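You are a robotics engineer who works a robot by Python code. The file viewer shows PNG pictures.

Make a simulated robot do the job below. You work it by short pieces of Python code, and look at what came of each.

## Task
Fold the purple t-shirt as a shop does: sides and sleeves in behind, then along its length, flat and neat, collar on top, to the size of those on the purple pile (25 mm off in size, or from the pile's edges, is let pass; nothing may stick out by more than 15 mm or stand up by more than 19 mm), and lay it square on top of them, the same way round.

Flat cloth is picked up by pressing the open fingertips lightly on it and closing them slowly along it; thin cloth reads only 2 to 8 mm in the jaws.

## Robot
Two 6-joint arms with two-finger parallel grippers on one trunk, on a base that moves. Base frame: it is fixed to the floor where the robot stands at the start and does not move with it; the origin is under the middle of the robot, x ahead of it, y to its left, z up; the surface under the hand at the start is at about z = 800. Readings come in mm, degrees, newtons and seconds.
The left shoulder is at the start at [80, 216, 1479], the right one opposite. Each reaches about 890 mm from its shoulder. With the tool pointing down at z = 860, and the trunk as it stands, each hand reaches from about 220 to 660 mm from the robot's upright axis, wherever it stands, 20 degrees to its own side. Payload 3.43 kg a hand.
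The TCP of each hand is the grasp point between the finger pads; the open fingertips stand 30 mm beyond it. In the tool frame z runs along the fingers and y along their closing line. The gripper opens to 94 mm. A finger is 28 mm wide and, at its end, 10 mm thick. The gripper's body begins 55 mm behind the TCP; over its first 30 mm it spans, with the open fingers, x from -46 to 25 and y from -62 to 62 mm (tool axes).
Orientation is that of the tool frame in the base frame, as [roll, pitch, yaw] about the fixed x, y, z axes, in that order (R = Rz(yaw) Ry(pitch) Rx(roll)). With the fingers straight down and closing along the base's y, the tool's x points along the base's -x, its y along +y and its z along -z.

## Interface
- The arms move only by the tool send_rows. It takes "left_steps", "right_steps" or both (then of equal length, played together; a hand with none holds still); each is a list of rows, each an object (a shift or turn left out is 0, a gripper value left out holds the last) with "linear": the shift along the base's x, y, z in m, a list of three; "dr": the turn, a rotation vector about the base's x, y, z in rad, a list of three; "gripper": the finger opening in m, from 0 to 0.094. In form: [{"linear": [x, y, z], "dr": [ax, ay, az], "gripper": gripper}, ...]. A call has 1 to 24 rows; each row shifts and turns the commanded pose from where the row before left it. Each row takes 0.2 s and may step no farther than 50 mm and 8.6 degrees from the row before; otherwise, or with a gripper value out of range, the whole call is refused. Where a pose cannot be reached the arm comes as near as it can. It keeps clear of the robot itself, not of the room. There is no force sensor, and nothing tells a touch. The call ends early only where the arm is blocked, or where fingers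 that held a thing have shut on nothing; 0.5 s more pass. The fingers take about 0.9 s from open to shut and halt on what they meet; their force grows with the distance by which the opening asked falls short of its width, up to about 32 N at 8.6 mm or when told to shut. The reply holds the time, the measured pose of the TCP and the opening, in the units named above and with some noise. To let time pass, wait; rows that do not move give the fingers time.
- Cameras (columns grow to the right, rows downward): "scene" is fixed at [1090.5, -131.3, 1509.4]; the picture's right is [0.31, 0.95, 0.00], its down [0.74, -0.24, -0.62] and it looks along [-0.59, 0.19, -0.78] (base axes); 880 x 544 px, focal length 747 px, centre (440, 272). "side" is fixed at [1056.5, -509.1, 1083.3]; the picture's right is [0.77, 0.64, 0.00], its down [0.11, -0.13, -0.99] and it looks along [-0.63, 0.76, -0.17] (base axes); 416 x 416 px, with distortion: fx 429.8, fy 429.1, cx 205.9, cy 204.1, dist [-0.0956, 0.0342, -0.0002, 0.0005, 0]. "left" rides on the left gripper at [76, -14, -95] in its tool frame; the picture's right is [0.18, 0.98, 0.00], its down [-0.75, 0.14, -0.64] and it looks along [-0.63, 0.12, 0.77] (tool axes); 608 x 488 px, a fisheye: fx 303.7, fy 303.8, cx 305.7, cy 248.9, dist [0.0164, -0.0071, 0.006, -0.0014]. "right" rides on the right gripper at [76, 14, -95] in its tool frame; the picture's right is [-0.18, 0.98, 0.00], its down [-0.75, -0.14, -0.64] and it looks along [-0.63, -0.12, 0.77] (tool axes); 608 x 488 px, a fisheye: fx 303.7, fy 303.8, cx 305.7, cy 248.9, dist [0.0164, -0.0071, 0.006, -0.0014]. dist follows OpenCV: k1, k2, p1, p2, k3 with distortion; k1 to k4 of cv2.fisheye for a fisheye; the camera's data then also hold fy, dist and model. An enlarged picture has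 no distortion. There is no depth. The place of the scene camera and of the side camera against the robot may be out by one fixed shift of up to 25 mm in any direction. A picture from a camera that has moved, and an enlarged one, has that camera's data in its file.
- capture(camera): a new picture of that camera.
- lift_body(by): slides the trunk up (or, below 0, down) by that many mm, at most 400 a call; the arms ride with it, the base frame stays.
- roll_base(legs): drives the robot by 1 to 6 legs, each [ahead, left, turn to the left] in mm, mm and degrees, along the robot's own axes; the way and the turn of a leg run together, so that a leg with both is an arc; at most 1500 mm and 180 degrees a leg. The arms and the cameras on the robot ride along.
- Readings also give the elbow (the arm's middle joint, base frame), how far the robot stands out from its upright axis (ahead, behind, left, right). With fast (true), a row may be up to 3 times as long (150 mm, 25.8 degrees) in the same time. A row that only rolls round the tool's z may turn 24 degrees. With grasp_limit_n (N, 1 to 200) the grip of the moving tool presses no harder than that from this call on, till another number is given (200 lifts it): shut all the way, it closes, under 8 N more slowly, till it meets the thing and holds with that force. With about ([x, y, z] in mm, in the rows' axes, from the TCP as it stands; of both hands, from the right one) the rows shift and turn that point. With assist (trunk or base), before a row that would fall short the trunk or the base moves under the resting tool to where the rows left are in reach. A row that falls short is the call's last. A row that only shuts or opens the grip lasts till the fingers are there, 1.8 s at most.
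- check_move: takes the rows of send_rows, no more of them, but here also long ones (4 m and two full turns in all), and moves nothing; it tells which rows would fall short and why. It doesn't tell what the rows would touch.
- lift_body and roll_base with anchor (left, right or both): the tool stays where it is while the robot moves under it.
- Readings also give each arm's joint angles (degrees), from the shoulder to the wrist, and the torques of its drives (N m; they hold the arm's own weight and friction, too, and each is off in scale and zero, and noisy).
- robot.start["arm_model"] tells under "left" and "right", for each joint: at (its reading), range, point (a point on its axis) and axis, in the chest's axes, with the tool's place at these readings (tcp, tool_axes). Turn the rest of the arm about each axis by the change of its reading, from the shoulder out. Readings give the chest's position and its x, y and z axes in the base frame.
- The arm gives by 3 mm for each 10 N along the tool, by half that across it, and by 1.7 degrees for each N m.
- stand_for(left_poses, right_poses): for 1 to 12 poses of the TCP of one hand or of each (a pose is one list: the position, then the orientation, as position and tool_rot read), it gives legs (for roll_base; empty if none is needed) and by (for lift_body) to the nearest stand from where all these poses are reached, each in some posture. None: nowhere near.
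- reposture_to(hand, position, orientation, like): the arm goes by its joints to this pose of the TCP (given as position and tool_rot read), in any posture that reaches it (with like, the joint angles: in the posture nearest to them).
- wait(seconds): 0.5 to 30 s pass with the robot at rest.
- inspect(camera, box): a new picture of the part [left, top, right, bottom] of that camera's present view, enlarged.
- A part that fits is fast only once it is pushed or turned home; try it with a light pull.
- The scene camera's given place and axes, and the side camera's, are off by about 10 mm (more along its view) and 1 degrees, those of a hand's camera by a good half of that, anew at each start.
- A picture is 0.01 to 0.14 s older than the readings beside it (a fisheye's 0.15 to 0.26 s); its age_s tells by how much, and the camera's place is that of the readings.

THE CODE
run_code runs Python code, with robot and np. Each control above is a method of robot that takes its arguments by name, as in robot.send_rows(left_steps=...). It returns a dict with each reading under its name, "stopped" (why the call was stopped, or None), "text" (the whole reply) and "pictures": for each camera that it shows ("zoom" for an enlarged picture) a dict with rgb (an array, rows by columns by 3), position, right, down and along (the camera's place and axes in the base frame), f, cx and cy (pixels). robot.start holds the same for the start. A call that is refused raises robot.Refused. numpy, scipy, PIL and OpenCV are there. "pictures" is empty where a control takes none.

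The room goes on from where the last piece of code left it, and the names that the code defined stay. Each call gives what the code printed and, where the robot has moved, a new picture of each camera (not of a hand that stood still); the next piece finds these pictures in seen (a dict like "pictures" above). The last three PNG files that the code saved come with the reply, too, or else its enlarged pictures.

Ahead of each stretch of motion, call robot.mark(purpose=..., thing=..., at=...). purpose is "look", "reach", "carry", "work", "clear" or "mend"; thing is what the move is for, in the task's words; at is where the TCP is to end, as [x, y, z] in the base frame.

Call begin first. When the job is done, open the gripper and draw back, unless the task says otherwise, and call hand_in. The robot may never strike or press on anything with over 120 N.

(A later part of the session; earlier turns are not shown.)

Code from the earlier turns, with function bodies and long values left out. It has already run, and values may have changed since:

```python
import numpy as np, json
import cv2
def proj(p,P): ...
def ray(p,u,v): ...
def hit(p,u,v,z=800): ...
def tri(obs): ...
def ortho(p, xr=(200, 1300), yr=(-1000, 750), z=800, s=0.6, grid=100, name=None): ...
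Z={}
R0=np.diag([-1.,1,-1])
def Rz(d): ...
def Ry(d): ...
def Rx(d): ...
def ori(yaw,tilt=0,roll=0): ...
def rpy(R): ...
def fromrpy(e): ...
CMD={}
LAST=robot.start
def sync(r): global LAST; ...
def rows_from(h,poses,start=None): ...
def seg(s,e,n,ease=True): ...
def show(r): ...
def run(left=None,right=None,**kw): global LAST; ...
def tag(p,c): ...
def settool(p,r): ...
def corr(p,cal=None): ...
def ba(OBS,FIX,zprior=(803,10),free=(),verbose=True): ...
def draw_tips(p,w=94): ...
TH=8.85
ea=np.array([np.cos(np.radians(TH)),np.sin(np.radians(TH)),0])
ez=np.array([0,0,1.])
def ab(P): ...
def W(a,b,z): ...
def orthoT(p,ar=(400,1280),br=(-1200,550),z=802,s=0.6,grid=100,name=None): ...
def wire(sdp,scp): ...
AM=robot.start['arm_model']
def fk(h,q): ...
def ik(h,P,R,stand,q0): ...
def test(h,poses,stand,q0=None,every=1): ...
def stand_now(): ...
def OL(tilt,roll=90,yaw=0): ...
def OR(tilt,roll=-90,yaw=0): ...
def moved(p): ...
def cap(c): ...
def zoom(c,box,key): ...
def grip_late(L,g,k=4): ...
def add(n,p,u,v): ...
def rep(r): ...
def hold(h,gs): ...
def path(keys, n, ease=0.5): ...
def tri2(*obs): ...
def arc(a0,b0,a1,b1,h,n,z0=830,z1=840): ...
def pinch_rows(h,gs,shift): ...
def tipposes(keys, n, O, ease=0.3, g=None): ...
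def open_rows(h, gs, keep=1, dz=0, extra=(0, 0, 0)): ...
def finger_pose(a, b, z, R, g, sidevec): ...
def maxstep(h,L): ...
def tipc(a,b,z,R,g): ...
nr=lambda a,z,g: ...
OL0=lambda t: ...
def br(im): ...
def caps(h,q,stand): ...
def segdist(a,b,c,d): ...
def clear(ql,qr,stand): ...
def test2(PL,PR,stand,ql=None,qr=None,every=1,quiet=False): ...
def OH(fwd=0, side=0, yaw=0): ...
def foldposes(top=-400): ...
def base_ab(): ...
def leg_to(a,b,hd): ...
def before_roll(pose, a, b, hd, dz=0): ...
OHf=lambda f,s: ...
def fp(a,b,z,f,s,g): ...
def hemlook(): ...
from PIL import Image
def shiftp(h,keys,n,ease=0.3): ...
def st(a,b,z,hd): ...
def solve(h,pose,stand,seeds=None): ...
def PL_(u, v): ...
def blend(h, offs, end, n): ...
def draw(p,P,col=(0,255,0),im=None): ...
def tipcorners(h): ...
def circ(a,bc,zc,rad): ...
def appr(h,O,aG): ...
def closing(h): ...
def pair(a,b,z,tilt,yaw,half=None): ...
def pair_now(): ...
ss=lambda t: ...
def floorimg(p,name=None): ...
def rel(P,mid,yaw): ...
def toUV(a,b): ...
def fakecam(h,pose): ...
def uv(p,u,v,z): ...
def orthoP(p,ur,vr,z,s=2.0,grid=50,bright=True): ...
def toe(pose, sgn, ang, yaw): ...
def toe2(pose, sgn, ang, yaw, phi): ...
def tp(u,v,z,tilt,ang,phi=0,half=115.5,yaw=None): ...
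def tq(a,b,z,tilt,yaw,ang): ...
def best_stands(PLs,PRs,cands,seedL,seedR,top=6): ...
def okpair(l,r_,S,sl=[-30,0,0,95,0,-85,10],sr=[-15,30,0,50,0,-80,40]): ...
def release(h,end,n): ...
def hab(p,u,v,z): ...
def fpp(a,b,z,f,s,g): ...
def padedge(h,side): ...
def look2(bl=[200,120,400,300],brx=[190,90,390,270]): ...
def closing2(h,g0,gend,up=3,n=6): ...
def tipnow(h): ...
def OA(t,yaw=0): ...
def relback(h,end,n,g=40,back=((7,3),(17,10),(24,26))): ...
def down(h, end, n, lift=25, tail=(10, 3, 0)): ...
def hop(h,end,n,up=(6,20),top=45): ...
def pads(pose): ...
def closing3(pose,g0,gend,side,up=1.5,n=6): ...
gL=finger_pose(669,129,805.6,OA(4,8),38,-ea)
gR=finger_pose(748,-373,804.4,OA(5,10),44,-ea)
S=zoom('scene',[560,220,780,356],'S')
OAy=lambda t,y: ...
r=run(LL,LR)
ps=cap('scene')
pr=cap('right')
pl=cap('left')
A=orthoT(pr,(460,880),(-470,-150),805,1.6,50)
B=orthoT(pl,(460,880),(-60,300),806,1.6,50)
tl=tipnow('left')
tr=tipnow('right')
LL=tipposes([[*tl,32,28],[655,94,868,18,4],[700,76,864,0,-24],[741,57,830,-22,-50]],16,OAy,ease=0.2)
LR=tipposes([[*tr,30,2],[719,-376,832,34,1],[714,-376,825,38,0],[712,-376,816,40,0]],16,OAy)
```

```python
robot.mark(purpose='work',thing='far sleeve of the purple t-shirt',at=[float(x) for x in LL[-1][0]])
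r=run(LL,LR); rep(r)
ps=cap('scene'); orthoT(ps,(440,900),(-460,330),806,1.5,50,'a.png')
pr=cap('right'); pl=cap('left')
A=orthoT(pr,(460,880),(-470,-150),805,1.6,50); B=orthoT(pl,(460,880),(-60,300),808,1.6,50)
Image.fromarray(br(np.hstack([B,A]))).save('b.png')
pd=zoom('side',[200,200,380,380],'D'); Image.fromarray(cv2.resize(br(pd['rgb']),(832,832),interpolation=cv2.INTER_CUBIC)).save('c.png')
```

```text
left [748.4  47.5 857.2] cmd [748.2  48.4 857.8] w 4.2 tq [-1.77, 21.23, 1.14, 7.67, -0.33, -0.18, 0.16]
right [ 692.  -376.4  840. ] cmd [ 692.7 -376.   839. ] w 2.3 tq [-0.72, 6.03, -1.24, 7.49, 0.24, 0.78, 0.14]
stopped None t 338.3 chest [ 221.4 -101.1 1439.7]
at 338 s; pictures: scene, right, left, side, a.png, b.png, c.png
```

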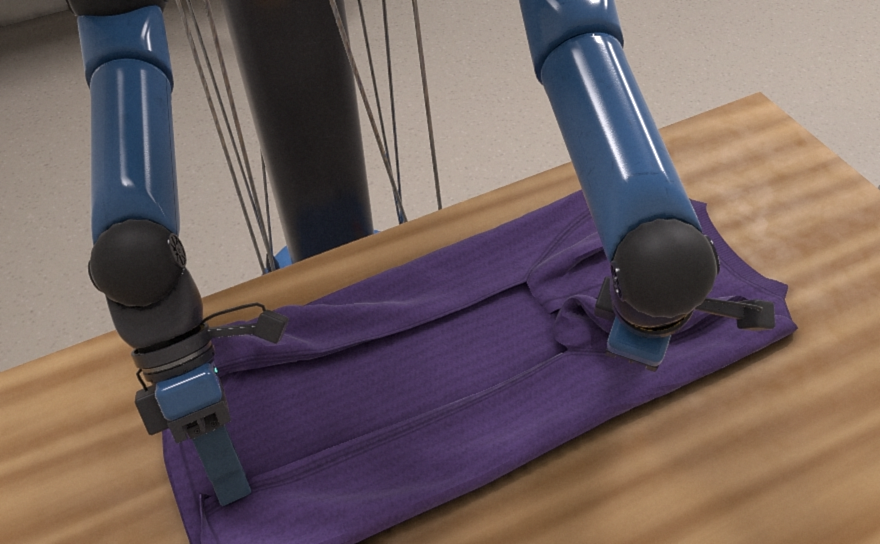

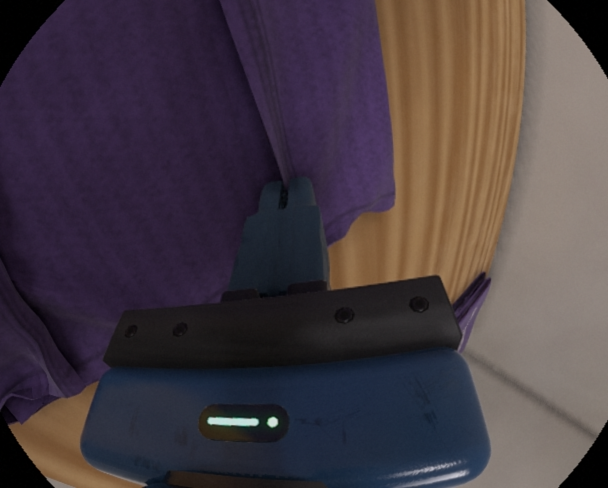

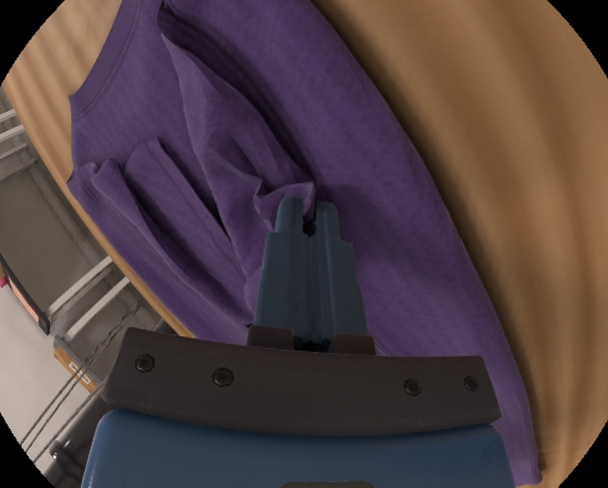

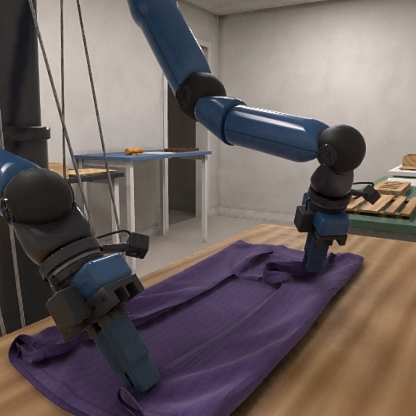

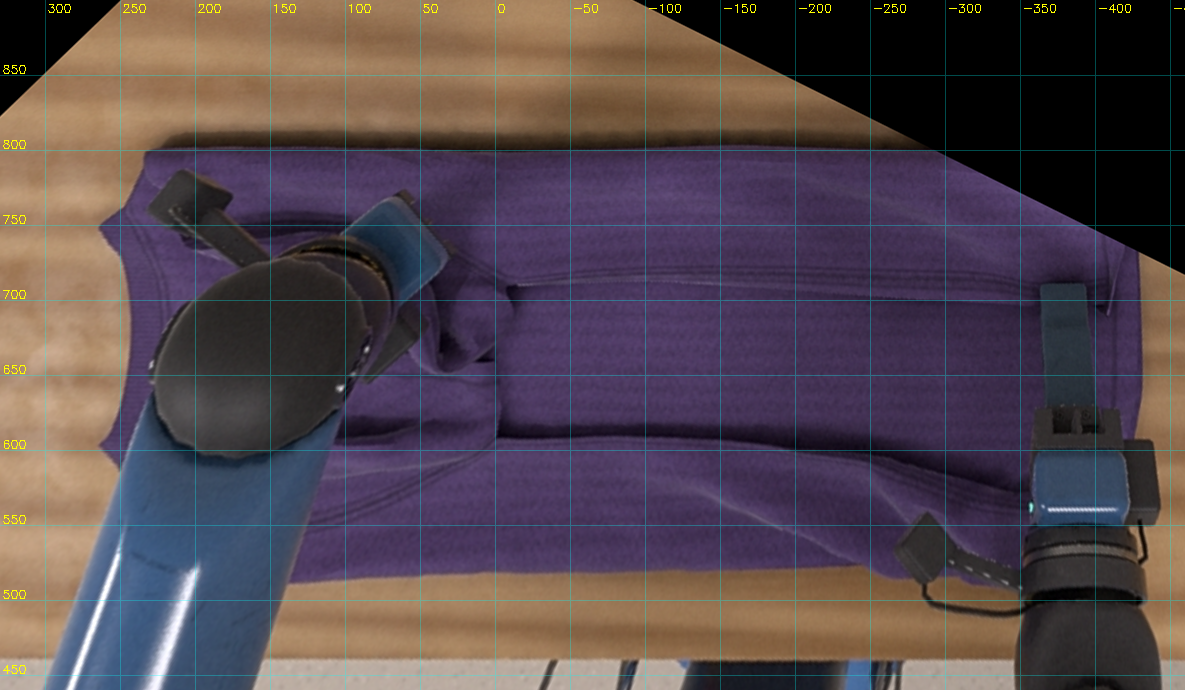

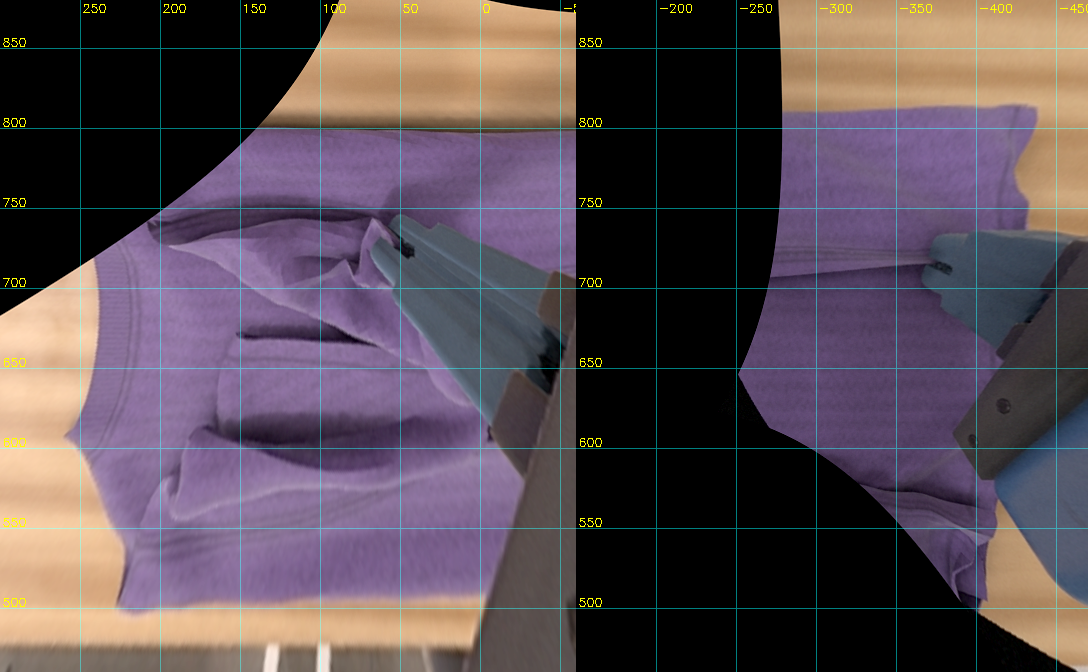

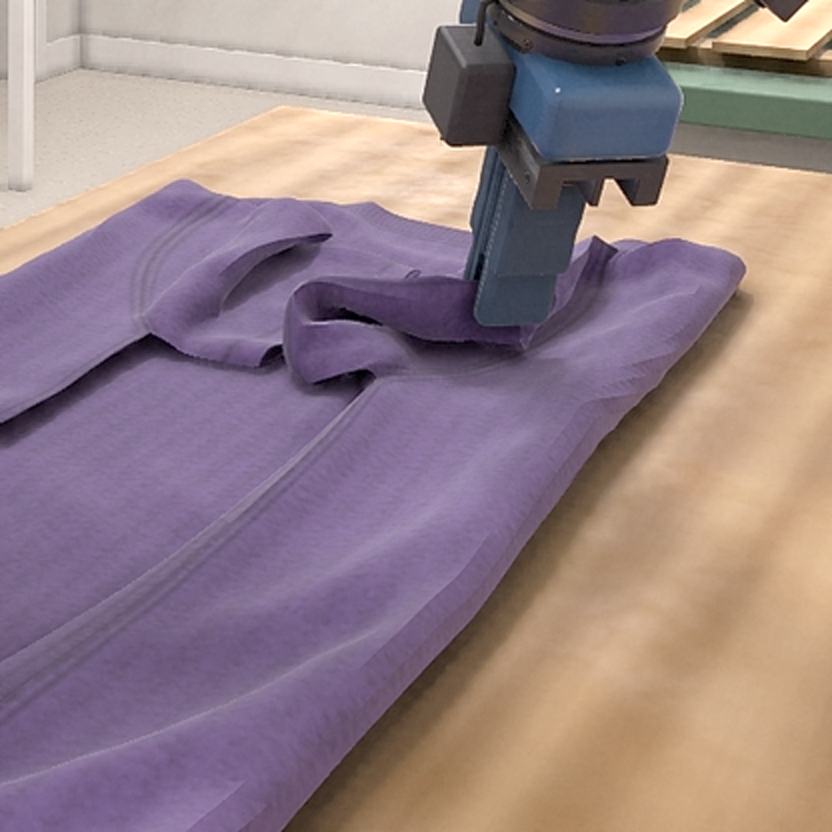

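```python
tl=tipnow('left')
LL=tipposes([[*tl,-22,-50],[756,45,833,-24,-55],[770,32,828,-26,-60]],5,OAy,ease=0.3)
print(maxstep('left',LL)); o=test2(LL,[CMD['right']]*5,stand_now(),every=3); cm=robot.check_move(left_steps=rows_from('left',LL))['text']; print(cm)
if 'every row' in cm:
    r=run(LL); rep(r)
    pl=zoom('left',[150,0,450,300],'La'); Image.fromarray(br(pl['rgb'])).save('b.png')
    pd=zoom('side',[230,220,370,360],'D'); Image.fromarray(cv2.resize(br(pd['rgb']),(832,832),interpolation=cv2.INTER_CUBIC)).save('c.png')
```

```text
(np.float64(9.1), np.float64(2.5))
[753.  44. 860.] [ 693. -376.  839.] err 0.0 0.0 [ -15.   30.   49.  -13.  -97. -126.] [ 13. -13.  94.  12. -43.  71.] clear (262, 71, 39)
[772.  26. 858.] [ 693. -376.  839.] err 0.0 0.0 [ -18.   38.   34.  -16.  -91. -128.] [ 13. -13.  94.  12. -43.  71.] clear (249, 71, 39)
[777.  21. 855.] [ 693. -376.  839.] err 0.0 0.0 [ -18.   42.   26.  -17.  -88. -128.] [ 13. -13.  94.  12. -43.  71.] clear (245, 71, 39)
every row is in reach
left [776.7  19.1 855.1] cmd [776.6  20.6 855. ] w 4.2 tq [-0.98, 23.57, 0.85, 8.26, -0.25, -0.44, 0.17]
right [ 692.9 -377.   839.2] cmd [ 692.7 -376.   839. ] w 2.3 tq [-0.17, 6.13, -1.2, 6.99, 0.39, 0.66, 0.06]
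stopped None t 339.8 chest [ 222.  -101.5 1439.6]
at 340 s; pictures: scene, left, side, b.png, c.png
```

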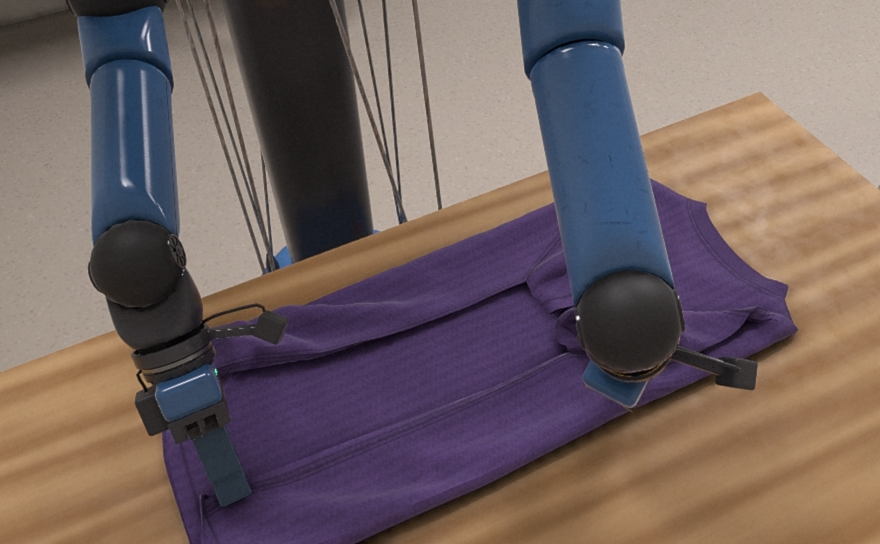

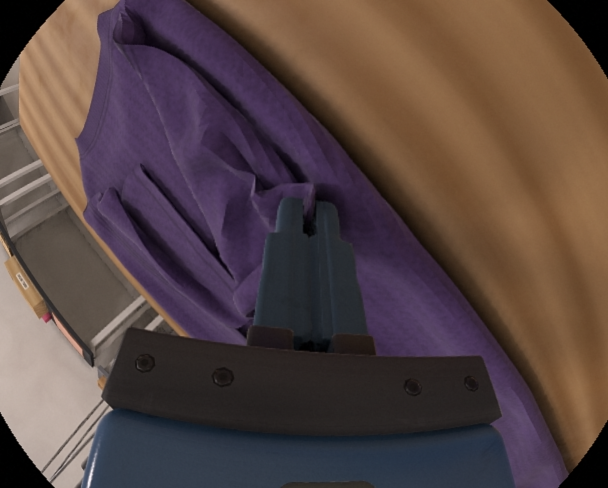

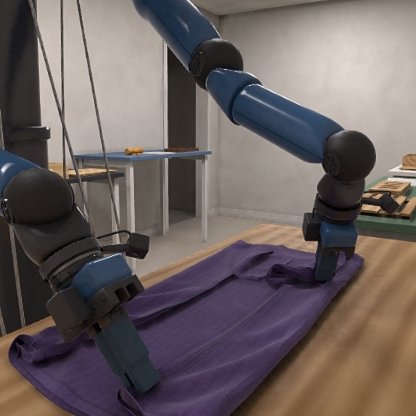

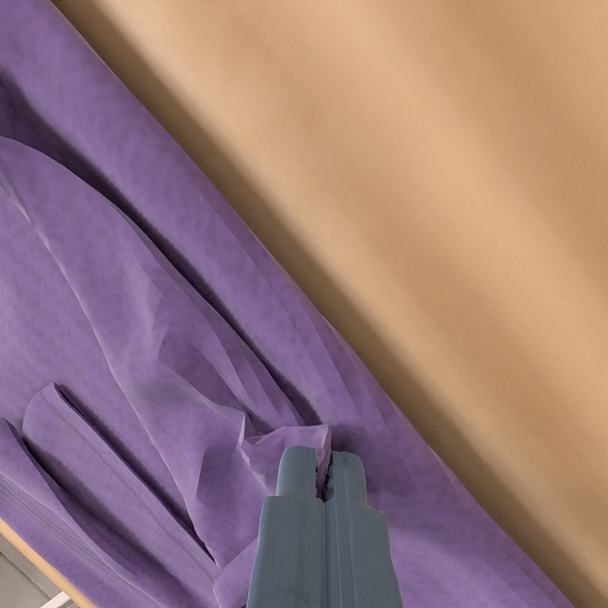

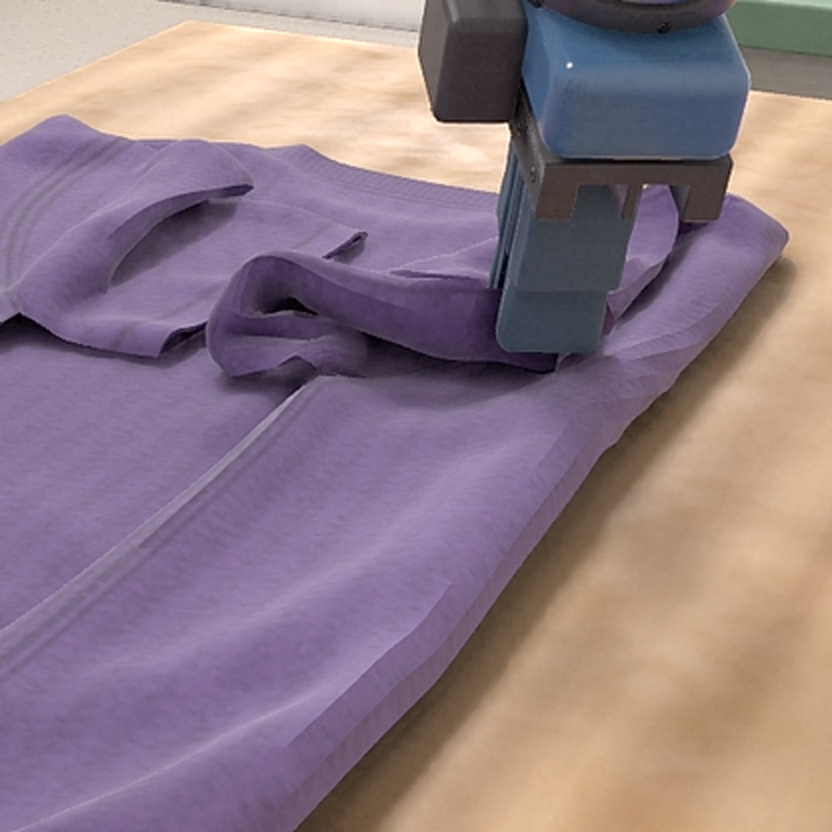

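```python
p,R,g=CMD['right']; z=R[:,2]
hR=tipc(596,-372,850,OA(-12,-8),44)
LR=[(p,R,14),(p+ez*2,R,24),(p-z*10+ez*5,R,None),(p-z*22+ez*12,R,None)]
LR+=[(q,Q,(44 if i==2 else None)) for i,(q,Q,gg) in enumerate(seg((LR[-1][0],R,24),hR,9))]
p,R,g=CMD['left']
LL=[(p,R,14),(p,R,24),(p,R,34)]+[(p,R,None)]*(len(LR)-3)
print(maxstep('right',LR)); o=test2(LL,LR,stand_now(),every=4); cm=robot.check_move(right_steps=rows_from('right',LR))['text']; print(cm)
if 'every row' in cm:
    robot.mark(purpose='reach',thing='near side of the purple t-shirt',at=[float(x) for x in hR[0]])
    r=run(LL,LR); rep(r)
    pl=zoom('left',[180,80,420,320],'La'); pr=zoom('right',[160,90,400,330],'Ra'); Image.fromarray(np.hstack([br(pl['rgb']),br(pr['rgb'])])).save('b.png')
    pd=zoom('side',[230,220,370,360],'D'); Image.fromarray(cv2.resize(br(pd['rgb']),(832,832),interpolation=cv2.INTER_CUBIC)).save('c.png')
```

```text
(np.float64(17.9), np.float64(7.3))
[777.  21. 855.] [ 693. -376.  839.] err 0.0 0.0 [ -18.   41.   27.  -17.  -88. -128.] [ 13. -13.  94.  12. -43.  71.] clear (245, 71, 39)
[777.  21. 855.] [ 673. -376.  869.] err 0.0 0.0 [ -18.   41.   27.  -17.  -88. -128.] [ 13. -15. 104.  10. -53.  74.] clear (240, 64, 73)
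[777.  21. 855.] [ 635. -374.  874.] err 0.0 0.0 [ -18.   41.   27.  -17.  -88. -128.] [ 11.  -9. 105.   2. -86.  84.] clear (225, 82, 73)
[777.  21. 855.] [ 602. -373.  879.] err 0.0 0.0 [ -18.   41.   27.  -17.  -88. -128.] [  10.   -1.   99.   -1. -109.   88.] clear (220, 107, 73)
every row is in reach
left [776.9  19.6 855. ] cmd [776.6  20.6 855. ] w 33.8 tq [-0.93, 24.46, 1.01, 8.07, -0.35, -0.41, 0.18]
right [ 602.  -373.5  880.3] cmd [ 602.2 -372.9  879.3] w 44.5 tq [-0.13, 8.46, -1.22, 6.03, 0.22, -0.33, 0.11]
stopped None t 343.4 chest [ 221.6 -101.1 1439.6]
at 343 s; pictures: scene, right, left, side, b.png, c.png
```

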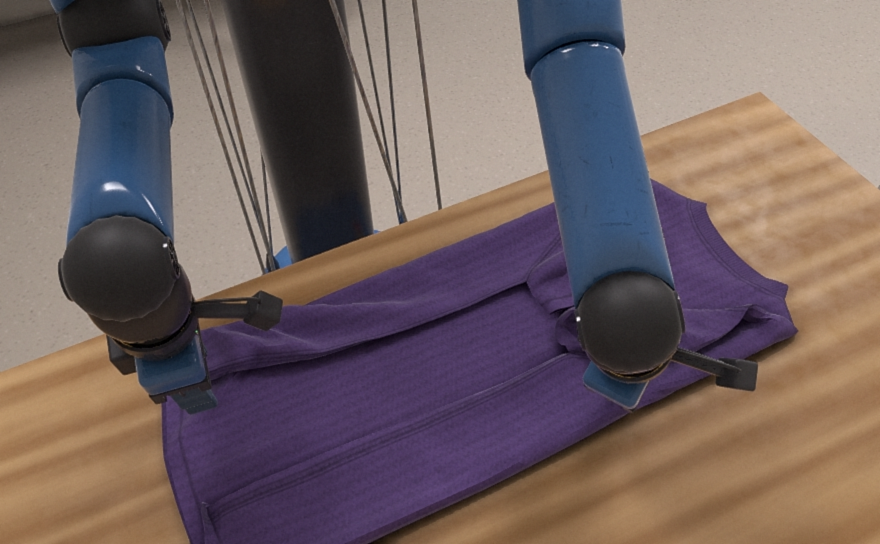

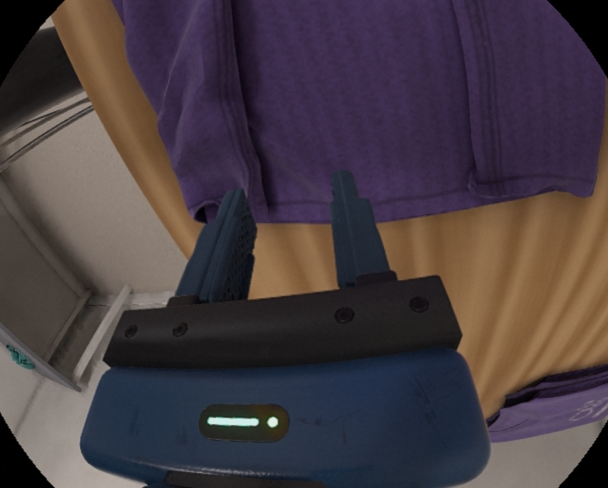

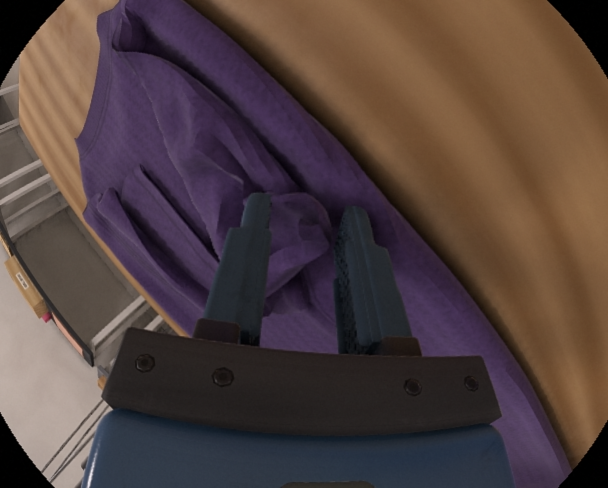

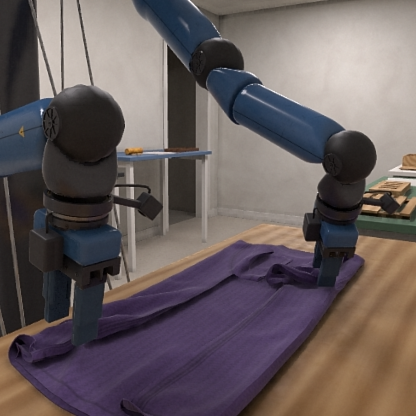

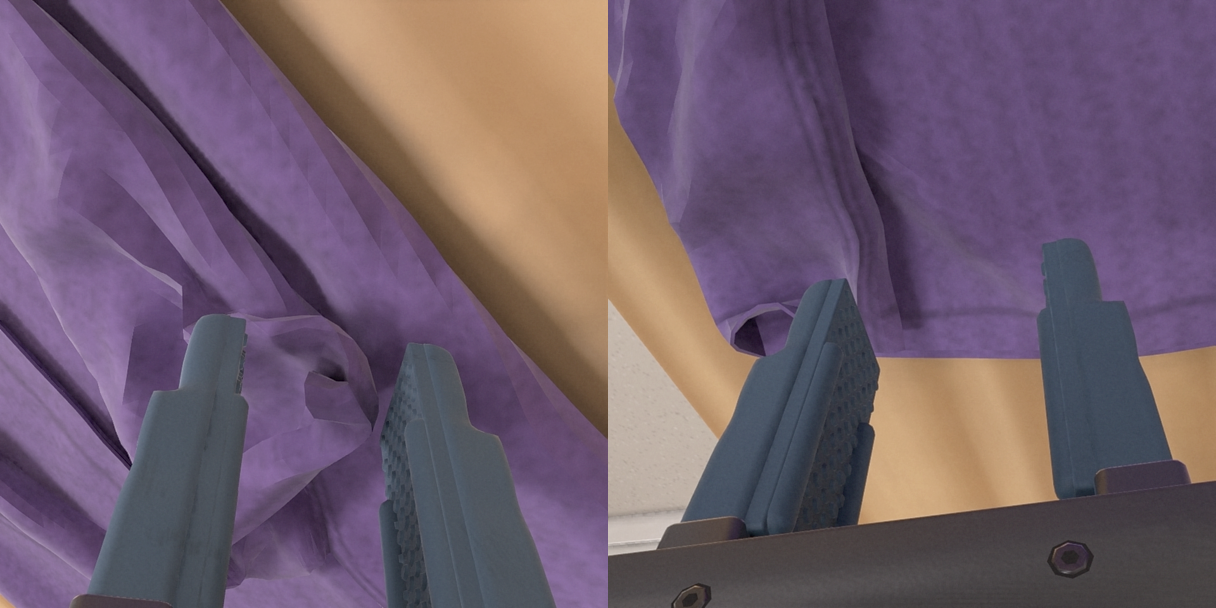

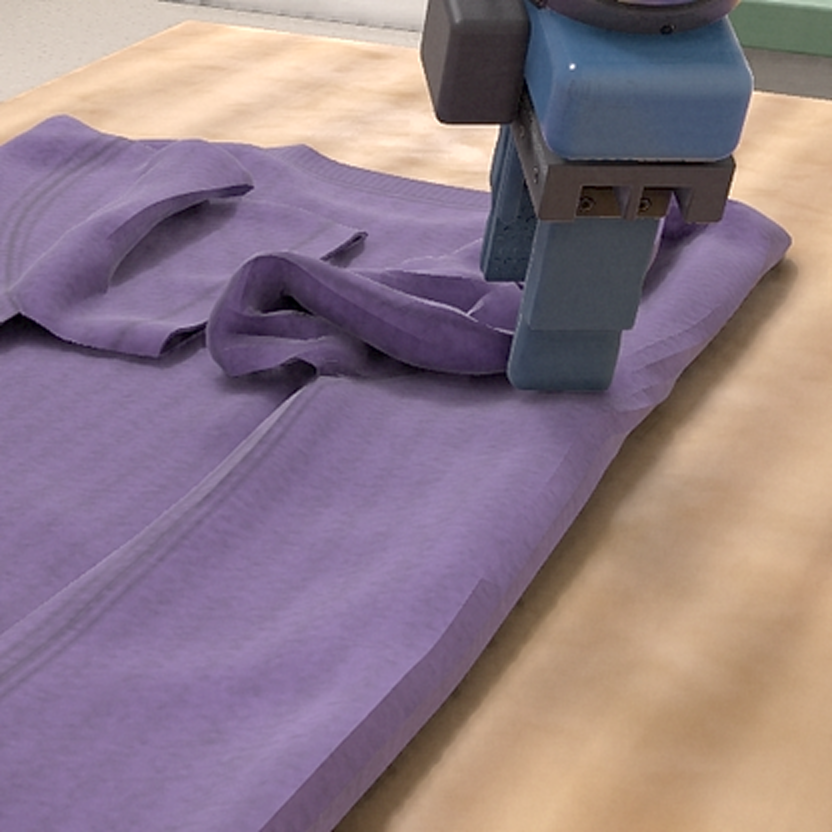

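```python
p,R,g=CMD['left']; hL=tipc(668,150,880,OA(-8,0),44)
LL=[(p+ez*8,R,None),(p+ez*24-ea*2,R,None)]
LL+=[(q+ez*10*np.sin(np.pi*(i+1)/8),Q,(44 if i==2 else None)) for i,(q,Q,gg) in enumerate(seg((LL[-1][0],R,34),hL,8))]
print(maxstep('left',LL)); cm=robot.check_move(left_steps=rows_from('left',LL))['text']; print(cm)
if 'every row' in cm:
    robot.mark(purpose='reach',thing='near sleeve of the purple t-shirt',at=[float(x) for x in hL[0]])
    r=run(LL); rep(r)
    S=zoom('scene',[500,220,820,418],'S'); Image.fromarray(br(S['rgb'])).save('a.png')
    pl=zoom('left',[200,80,480,360],'La'); Image.fromarray(br(pl['rgb'])).save('b.png')
    pd=zoom('side',[230,220,370,360],'D'); Image.fromarray(cv2.resize(br(pd['rgb']),(832,832),interpolation=cv2.INTER_CUBIC)).save('c.png')
```

```text
(np.float64(26.0), np.float64(9.6))
every row is in reach
Traceback (most recent call last):
  File "code159", line 8, in <module>
    r=run(LL); rep(r)
  File "code6", line 9, in run
    r=robot.send_rows(**a,**kw)
Refused: row 5 steps farther than a row can; nothing moved
at 343 s; pictures: scene, side
```

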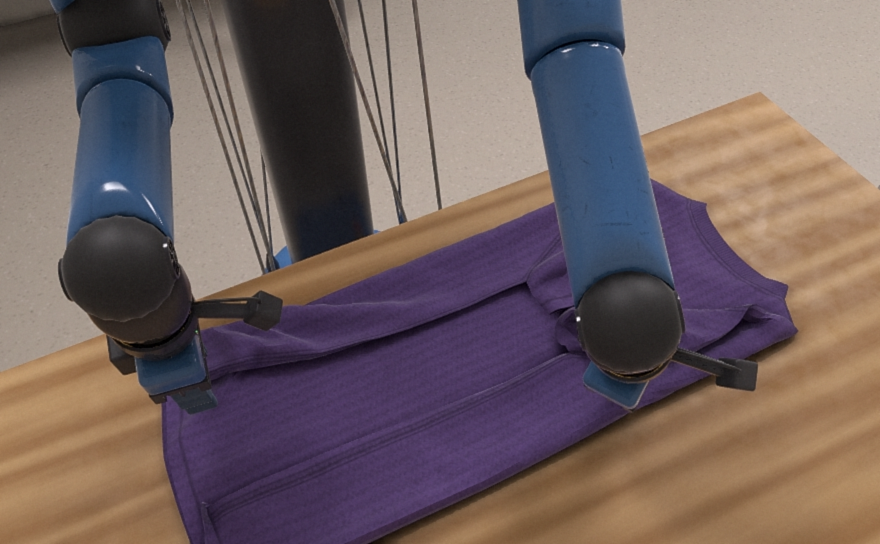

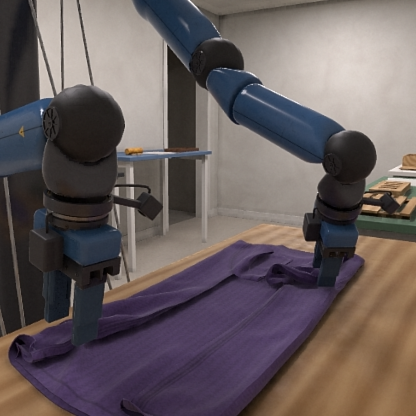

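```python
def okrows(LL=None,LR=None):
    a={}; ok=True
    for h,L in(('left',LL),('right',LR)):
        if L:
            m=maxstep(h,L); print(h,m); ok&=(m[0]<=49.5 and m[1]<=8.5); a[h+'_steps']=rows_from(h,L[:24])
    t=robot.check_move(**a)['text']; print(t)
    return ok and 'every row' in t
LL=[(p+ez*8,R,None),(p+ez*24-ea*2,R,None)]
LL+=[(q+ez*10*np.sin(np.pi*(i+1)/10),Q,(44 if i==2 else None)) for i,(q,Q,gg) in enumerate(seg((LL[-1][0],R,34),hL,10))]
if okrows(LL):
    r=run(LL); rep(r)
    S=zoom('scene',[500,220,820,418],'S'); Image.fromarray(br(S['rgb'])).save('a.png')
    pl=zoom('left',[200,80,480,360],'La'); Image.fromarray(br(pl['rgb'])).save('b.png')
    pd=zoom('side',[230,220,370,360],'D'); Image.fromarray(cv2.resize(br(pd['rgb']),(832,832),interpolation=cv2.INTER_CUBIC)).save('c.png')
```

```text
left (np.float64(20.9), np.float64(7.7))
every row is in reach
left [672.6 148.8 909.9] cmd [672.2 150.  909.7] w 43.7 tq [-1.78, 13.92, 0.48, 9.05, -0.2, -0.16, 0.1]
right [ 602.1 -373.8  880. ] cmd [ 602.2 -372.9  879.3] w 44.5 tq [-0.46, 8.66, -1.24, 6.43, 0.14, -0.26, 0.08]
stopped None t 346.2 chest [ 221.2 -101.  1439.6]
at 346 s; pictures: scene, left, side, a.png, b.png, c.png
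```

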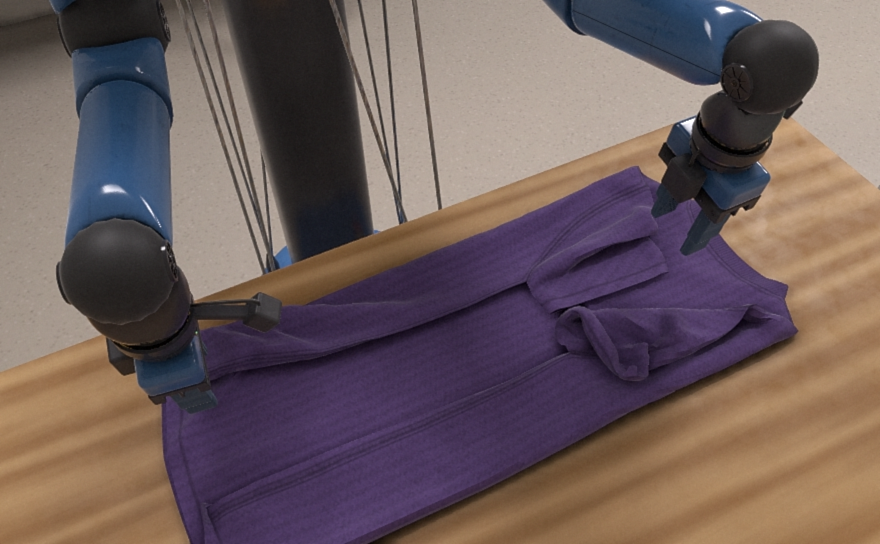

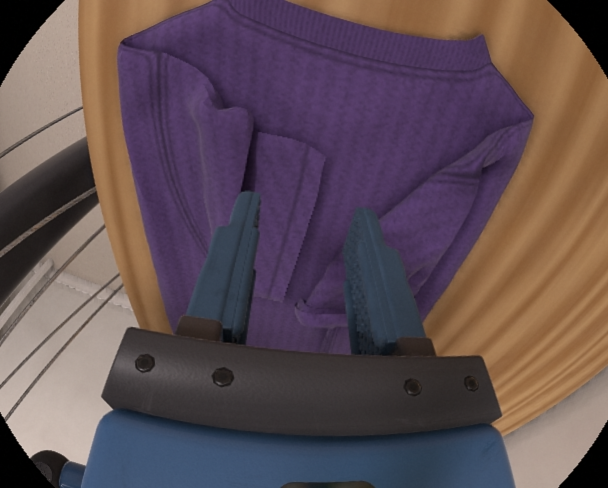

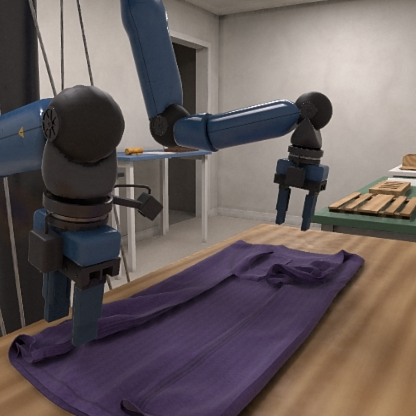

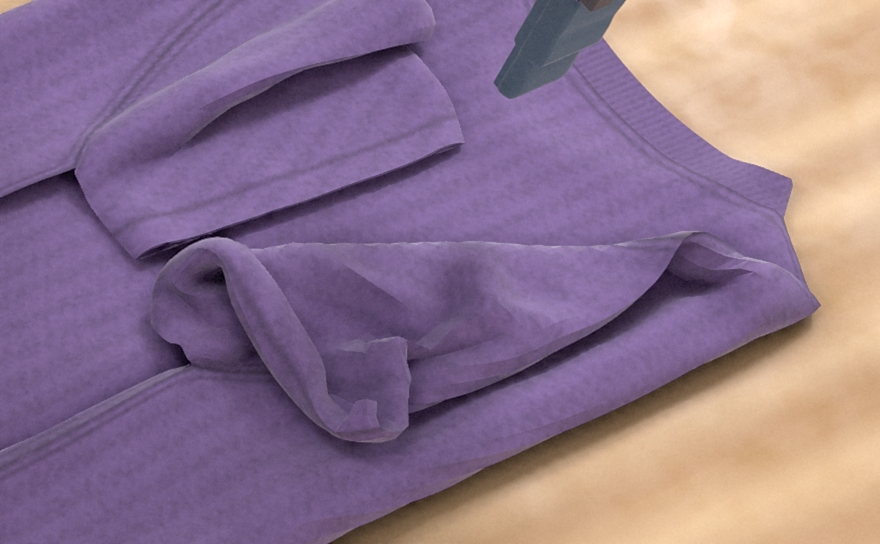

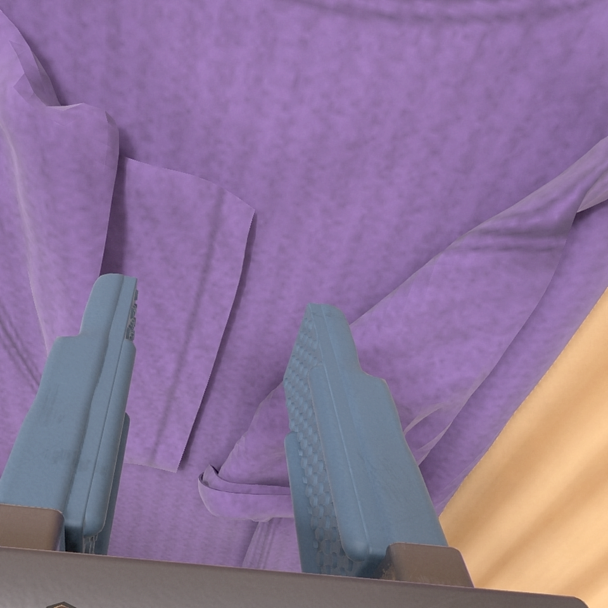

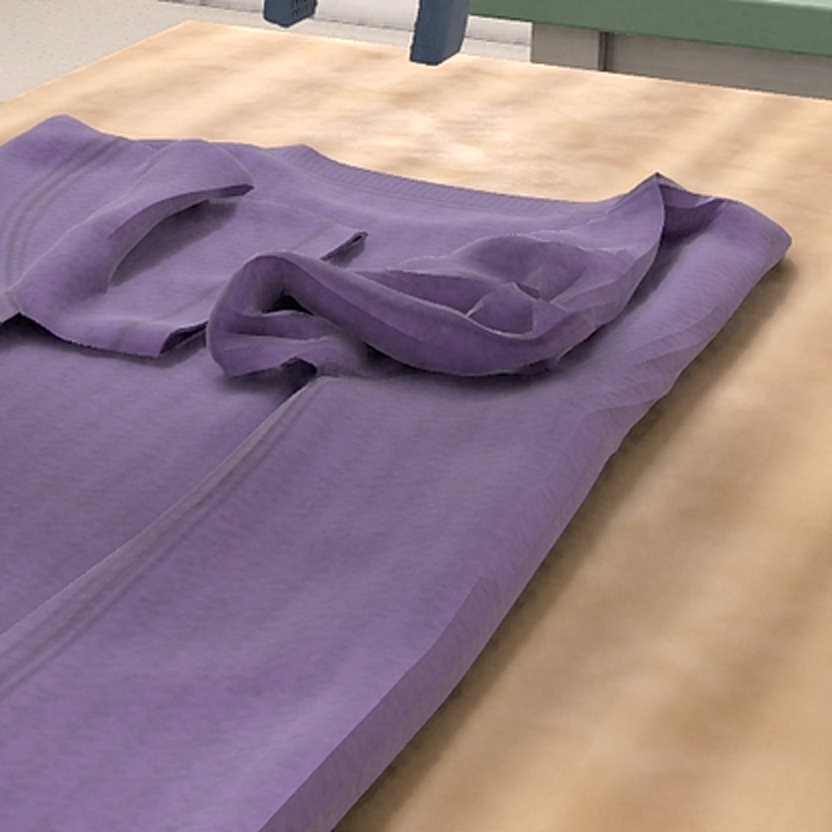

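```python
D=Z['D']; k=2.0; S=Z['S']; La=Z['La']
print('near cuff top',tri2((La,256,209),(S,464,144)))
print('near cuff bot',tri2((La,178,472),(S,140,260)))
print('far loop top',tri2((S,218,238),(D,265/k,254/k)))
print('far peak',tri2((S,700,233),(D,658/k,174/k)))
print('far T',tri2((S,385,338),(D,510/k,283/k)))
print('far roll end',tri2((S,385,436),(D,580/k,335/k)))
for n_,(u,v,z) in dict(T=(405,340,828),T2=(368,342,828),roll1=(400,432,820),roll2=(335,430,820),roll3=(270,335,825),seam=(415,405,815)).items(): print(n_,hab(S,u,v,z))
orthoT(S,(560,840),(-60,280),820,3,50,'a.png')
print(np.array(AM['right']['range']),np.array(AM['left']['range']))
```

```text
near cuff top (array([672. , 154.7, 805.9]), [0.6, 0.6])
near cuff bot (array([ 6.622e+02, -1.000e-01,  8.074e+02]), [0.7, 0.7])
far loop top (array([686.3,  18.9, 838.3]), [1.4, 1.4])
far peak (array([764.1, 192.7, 832.2]), [0.8, 0.8])
far T (array([751.9,  53.7, 831. ]), [2.5, 2.5])
far roll end (array([782.6,  31.2, 825.8]), [0.2, 0.2])
T [752.0, 61.0]
T2 [746.0, 48.0]
roll1 [781.0, 40.0]
roll2 [770.0, 19.0]
roll3 [726.0, 18.0]
seam [772.0, 55.0]
[[-107.  107.]
 [ -66.  124.]
 [   0.    0.]
 [   2.  147.]
 [-164.  164.]
 [-115.  115.]
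 [-172.  172.]] [[-107.  107.]
 [ -66.  124.]
 [   0.    0.]
 [   2.  147.]
 [-164.  164.]
 [-115.  115.]
 [-172.  172.]]
at 346 s; pictures: a.png
```

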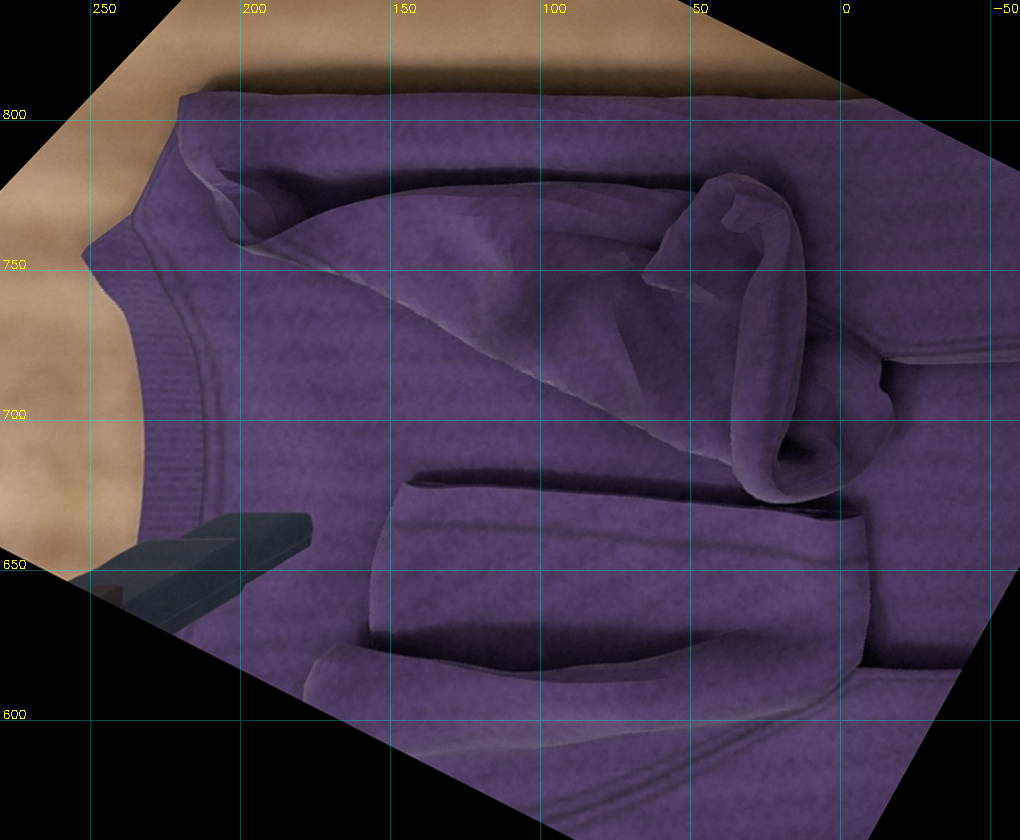

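```python
def OS(t,side,yaw=0): return Rz(TH+yaw)@Rx(-side)@Ry(-t)@R0@Rz(90)
print(np.abs(OS(20,0,15)-OA(20,15)).max())
hold_L=tipc(485,95,880,OS(10,42,0),0)
PLs=[tipc(660,141,805,OA(-3,0),30),hold_L,hold_L,hold_L,hold_L,tipc(600,120,900,OS(0,15,0),0),tipc(735,88,850,OA(-25,-25),0),tipc(740,85,822,OA(-30,-30),0)]
PRs=[tipc(596,-372,850,OA(-12,-8),44),tipc(700,-100,900,OA(25,-20),44),tipc(757,46,826,OA(40,-30),40),tipc(690,70,880,OA(30,0),0),tipc(598,78,822,OA(25,35),0),tipc(565,-372,806,OA(-5,-8),44),tipc(610,-380,830,OA(-25,0),0),tipc(625,-385,816,OA(-35,0),0)]
ql0=LAST['left_joint angles']; qr0=LAST['right_joint angles']
for c in [(221,-101,1440,0),(221,-101,1380,0),(221,-30,1440,0),(200,-30,1400,0),(200,30,1400,0)]:
    print(c); o=test2(PLs,PRs,st(*c),ql0,qr0)
```

```text
0.0
(221, -101, 1440, 0)
[662. 141. 835.] [ 602. -373.  879.] err 0.0 0.0 [  4.   3.  86.  -0. -92. -94.] [  10.   -1.   98.   -0. -109.   88.] clear (311, 108, 77)
[480. 115. 902.] [688. -96. 927.] err 0.0 0.0 [  43.  -25.  114.   39. -108. -123.] [-39.   6.  95. -21. -89. 147.] clear (184, -5, 98)
[480. 115. 902.] [740.  56. 849.] err 0.0 44.8 [  43.  -25.  114.   39. -108. -123.] [-50.  32.  43. -34. -68. 172.] clear (77, -5, 74)
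[480. 115. 902.] [675.  70. 906.] err 0.0 0.0 [  43.  -25.  114.   39. -108. -123.] [-55.  19.  73. -25. -75. 148.] clear (60, -5, 98)
[480. 115. 902.] [588.  71. 849.] err 0.0 0.0 [  43.  -25.  114.   39. -108. -123.] [-57.   8.  80. -10. -64. 115.] clear (-6, -5, 69)
[600. 128. 929.] [ 568. -372.  836.] err 0.0 0.0 [  12.   -7.  113.   15. -108.  -98.] [ 12. -10. 100.  -0. -95.  86.] clear (304, 78, 76)
[746.  83. 877.] [ 623. -380.  857.] err 0.0 0.0 [  -7.   32.   49.   -8. -105. -108.] [   9.   10.   79.   -4. -113.   80.] clear (306, 151, 77)
[753.  78. 848.] [ 642. -385.  841.] err 2.4 0.0 [  -9.   47.   12.  -10.  -87. -108.] [   8.   21.   57.   -5. -112.   81.] clear (290, 201, 47)
(221, -101, 1380, 0)
[662. 141. 835.] [ 602. -373.  879.] err 0.0 16.2 [   4.    3.   98.   -0. -103.  -94.] [  10.   -2.  109.   -1. -115.   88.] clear (311, 103, 77)
[480. 115. 902.] [688. -96. 927.] err 3.1 0.0 [  43.  -26.  125.   42. -115. -116.] [-39.   8. 104. -22. -98. 144.] clear (183, -7, 98)
[480. 115. 902.] [740.  56. 849.] err 3.1 24.6 [  43.  -26.  125.   42. -115. -116.] [-52.  32.  53. -37. -78. 172.] clear (58, -7, 61)
[480. 115. 902.] [675.  70. 906.] err 3.1 0.0 [  43.  -26.  125.   42. -115. -116.] [-55.  19.  83. -24. -85. 143.] clear (60, -7, 98)
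[480. 115. 902.] [588.  71. 849.] err 3.1 0.0 [  43.  -26.  125.   42. -115. -116.] [-57.   7.  91. -10. -75. 113.] clear (-7, -7, 69)
[600. 128. 929.] [ 568. -372.  836.] err 12.4 0.0 [  12.   -7.  123.   17. -115.  -95.] [  12.  -10.  111.   -0. -106.   86.] clear (305, 77, 76)
[746.  83. 877.] [ 623. -380.  857.] err 7.8 34.8 [  -7.   30.   62.   -8. -115. -110.] [   9.    6.   92.   -5. -115.   80.] clear (306, 135, 62)
[753.  78. 848.] [ 642. -385.  841.] err 0.0 39.3 [  -9.   35.   47.  -11. -110. -112.] [   8.   19.   66.   -6. -115.   80.] clear (291, 191, 21)
(221, -30, 1440, 0)
[662. 141. 835.] [ 602. -373.  879.] err 0.0 0.0 [ -7.   3.  86.   0. -92. -83.] [  21.    2.   95.   -3. -108.   76.] clear (311, 111, 77)
[480. 115. 902.] [688. -96. 927.] err 0.0 0.0 [  24.  -31.  117.   42.  -93. -111.] [-30.  -0. 103. -19. -87. 139.] clear (184, 26, 98)
[480. 115. 902.] [740.  56. 849.] err 0.0 22.7 [  24.  -31.  117.   42.  -93. -111.] [-47.  24.  54. -37. -71. 172.] clear (58, 26, 61)
[480. 115. 902.] [675.  70. 906.] err 0.0 0.0 [  24.  -31.  117.   42.  -93. -111.] [-49.  10.  86. -23. -76. 141.] clear (60, 26, 98)
[480. 115. 902.] [588.  71. 849.] err 0.0 0.0 [  24.  -31.  117.   42.  -93. -111.] [-51.  -2.  91.  -7. -65. 108.] clear (-6, 26, 69)
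[600. 128. 929.] [ 568. -372.  836.] err 0.0 0.0 [  -1.   -8.  114.   16. -105.  -85.] [ 24.  -7.  97.  -1. -95.  74.] clear (310, 87, 76)
[746.  83. 877.] [ 623. -380.  857.] err 0.0 0.0 [ -15.   35.   42.   -4. -102. -100.] [  18.   12.   75.   -8. -111.   70.] clear (300, 175, 77)
[753.  78. 848.] [ 642. -385.  841.] err 11.3 0.0 [ -16.   48.   12.   -7.  -87. -102.] [  17.   24.   51.  -10. -109.   73.] clear (292, 231, 47)
(200, -30, 1400, 0)
[662. 141. 835.] [ 602. -373.  879.] err 0.0 0.1 [ -6.   6.  90.   0. -99. -83.] [  20.    5.   98.   -3. -115.   77.] clear (311, 120, 77)
[480. 115. 902.] [688. -96. 927.] err 0.0 0.0 [  21.  -29.  123.   43.  -98. -103.] [-29.   4. 106. -19. -92. 135.] clear (184, 33, 98)
[480. 115. 902.] [740.  56. 849.] err 0.0 8.9 [  21.  -29.  123.   43.  -98. -103.] [-46.  26.  57. -39. -75. 172.] clear (45, 33, 53)
[480. 115. 902.] [675.  70. 906.] err 0.0 0.0 [  21.  -29.  123.   43.  -98. -103.] [-47.  12.  90. -22. -81. 137.] clear (60, 33, 98)
[480. 115. 902.] [588.  71. 849.] err 0.0 0.0 [  21.  -29.  123.   43.  -98. -103.] [-48.  -0.  96.  -6. -72. 104.] clear (-6, 33, 69)
[600. 128. 929.] [ 568. -372.  836.] err 0.0 0.0 [  -1.   -4.  117.   16. -112.  -83.] [  23.   -4.  101.   -1. -102.   75.] clear (311, 96, 76)
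[746.  83. 877.] [ 623. -380.  857.] err 0.0 9.4 [ -14.   38.   45.   -5. -108. -101.] [  17.   15.   78.   -8. -115.   70.] clear (301, 186, 72)
[753.  78. 848.] [ 642. -385.  841.] err 7.0 1.8 [ -16.   51.   12.   -7.  -92. -103.] [  16.   26.   56.  -10. -115.   72.] clear (291, 239, 46)
(200, 30, 1400, 0)
[662. 141. 835.] [ 602. -373.  879.] err 0.0 0.0 [-15.   8.  88.   1. -98. -75.] [  28.    9.   93.   -4. -114.   69.] clear (311, 115, 77)
[480. 115. 902.] [688. -96. 927.] err 0.0 0.0 [  1. -31. 124.  42. -83. -89.] [-20.   0. 110. -16. -91. 127.] clear (184, 75, 98)
[480. 115. 902.] [740.  56. 849.] err 0.0 0.0 [  1. -31. 124.  42. -83. -89.] [-42.  18.  67. -39. -75. 169.] clear (33, 75, 49)
[480. 115. 902.] [675.  70. 906.] err 0.0 0.0 [  1. -31. 124.  42. -83. -89.] [-41.   5.  98. -19. -81. 130.] clear (60, 75, 98)
[480. 115. 902.] [588.  71. 849.] err 0.0 0.0 [  1. -31. 124.  42. -83. -89.] [-41.  -7. 103.  -3. -72.  96.] clear (-6, 75, 69)
[600. 128. 929.] [ 568. -372.  836.] err 0.0 0.0 [ -11.   -3.  116.   16. -109.  -73.] [  32.    0.   97.   -2. -102.   66.] clear (311, 95, 76)
[746.  83. 877.] [ 623. -380.  857.] err 0.0 0.0 [ -20.   44.   34.   -2. -103.  -95.] [  24.   19.   73.  -11. -114.   63.] clear (291, 215, 77)
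[753.  78. 848.] [ 642. -385.  841.] err 18.3 0.0 [-21.  52.  12.  -4. -91. -98.] [  23.   30.   48.  -14. -111.   66.] clear (284, 243, 47)
at 346 s; pictures: none, as the robot has not moved
```

```python
Ra=Z['Ra']
for u,v in [(232,50),(254,155),(277,235),(294,328)]: print(hab(Ra,u,v,808),hab(Ra,u,v,815))
print(tri2((Ra,294,328),(Z['Rn2'],500,330)))
gR=finger_pose(581,-368,805.2,OA(-12,-10),38,ea)
gL=finger_pose(647,141,804.9,OA(-2.5,4),32,-ea)
Image.fromarray(np.hstack([draw(Z['La'],pads(gL)),draw(Ra,pads(gR))])).save('b.png')
d=zoom('side',[0,280,160,416],'D'); Image.fromarray(cv2.resize(br(d['rgb']),None,fx=2,fy=2,interpolation=cv2.INTER_CUBIC)).save('c.png')
```

```text
[573.0, -318.0] [576.0, -317.0]
[567.0, -344.0] [570.0, -342.0]
[563.0, -367.0] [567.0, -365.0]
[554.0, -400.0] [558.0, -396.0]
(array([ 550.8, -407.8,  799.9]), [3.3, 3.3])
at 346 s; pictures: b.png, c.png
```

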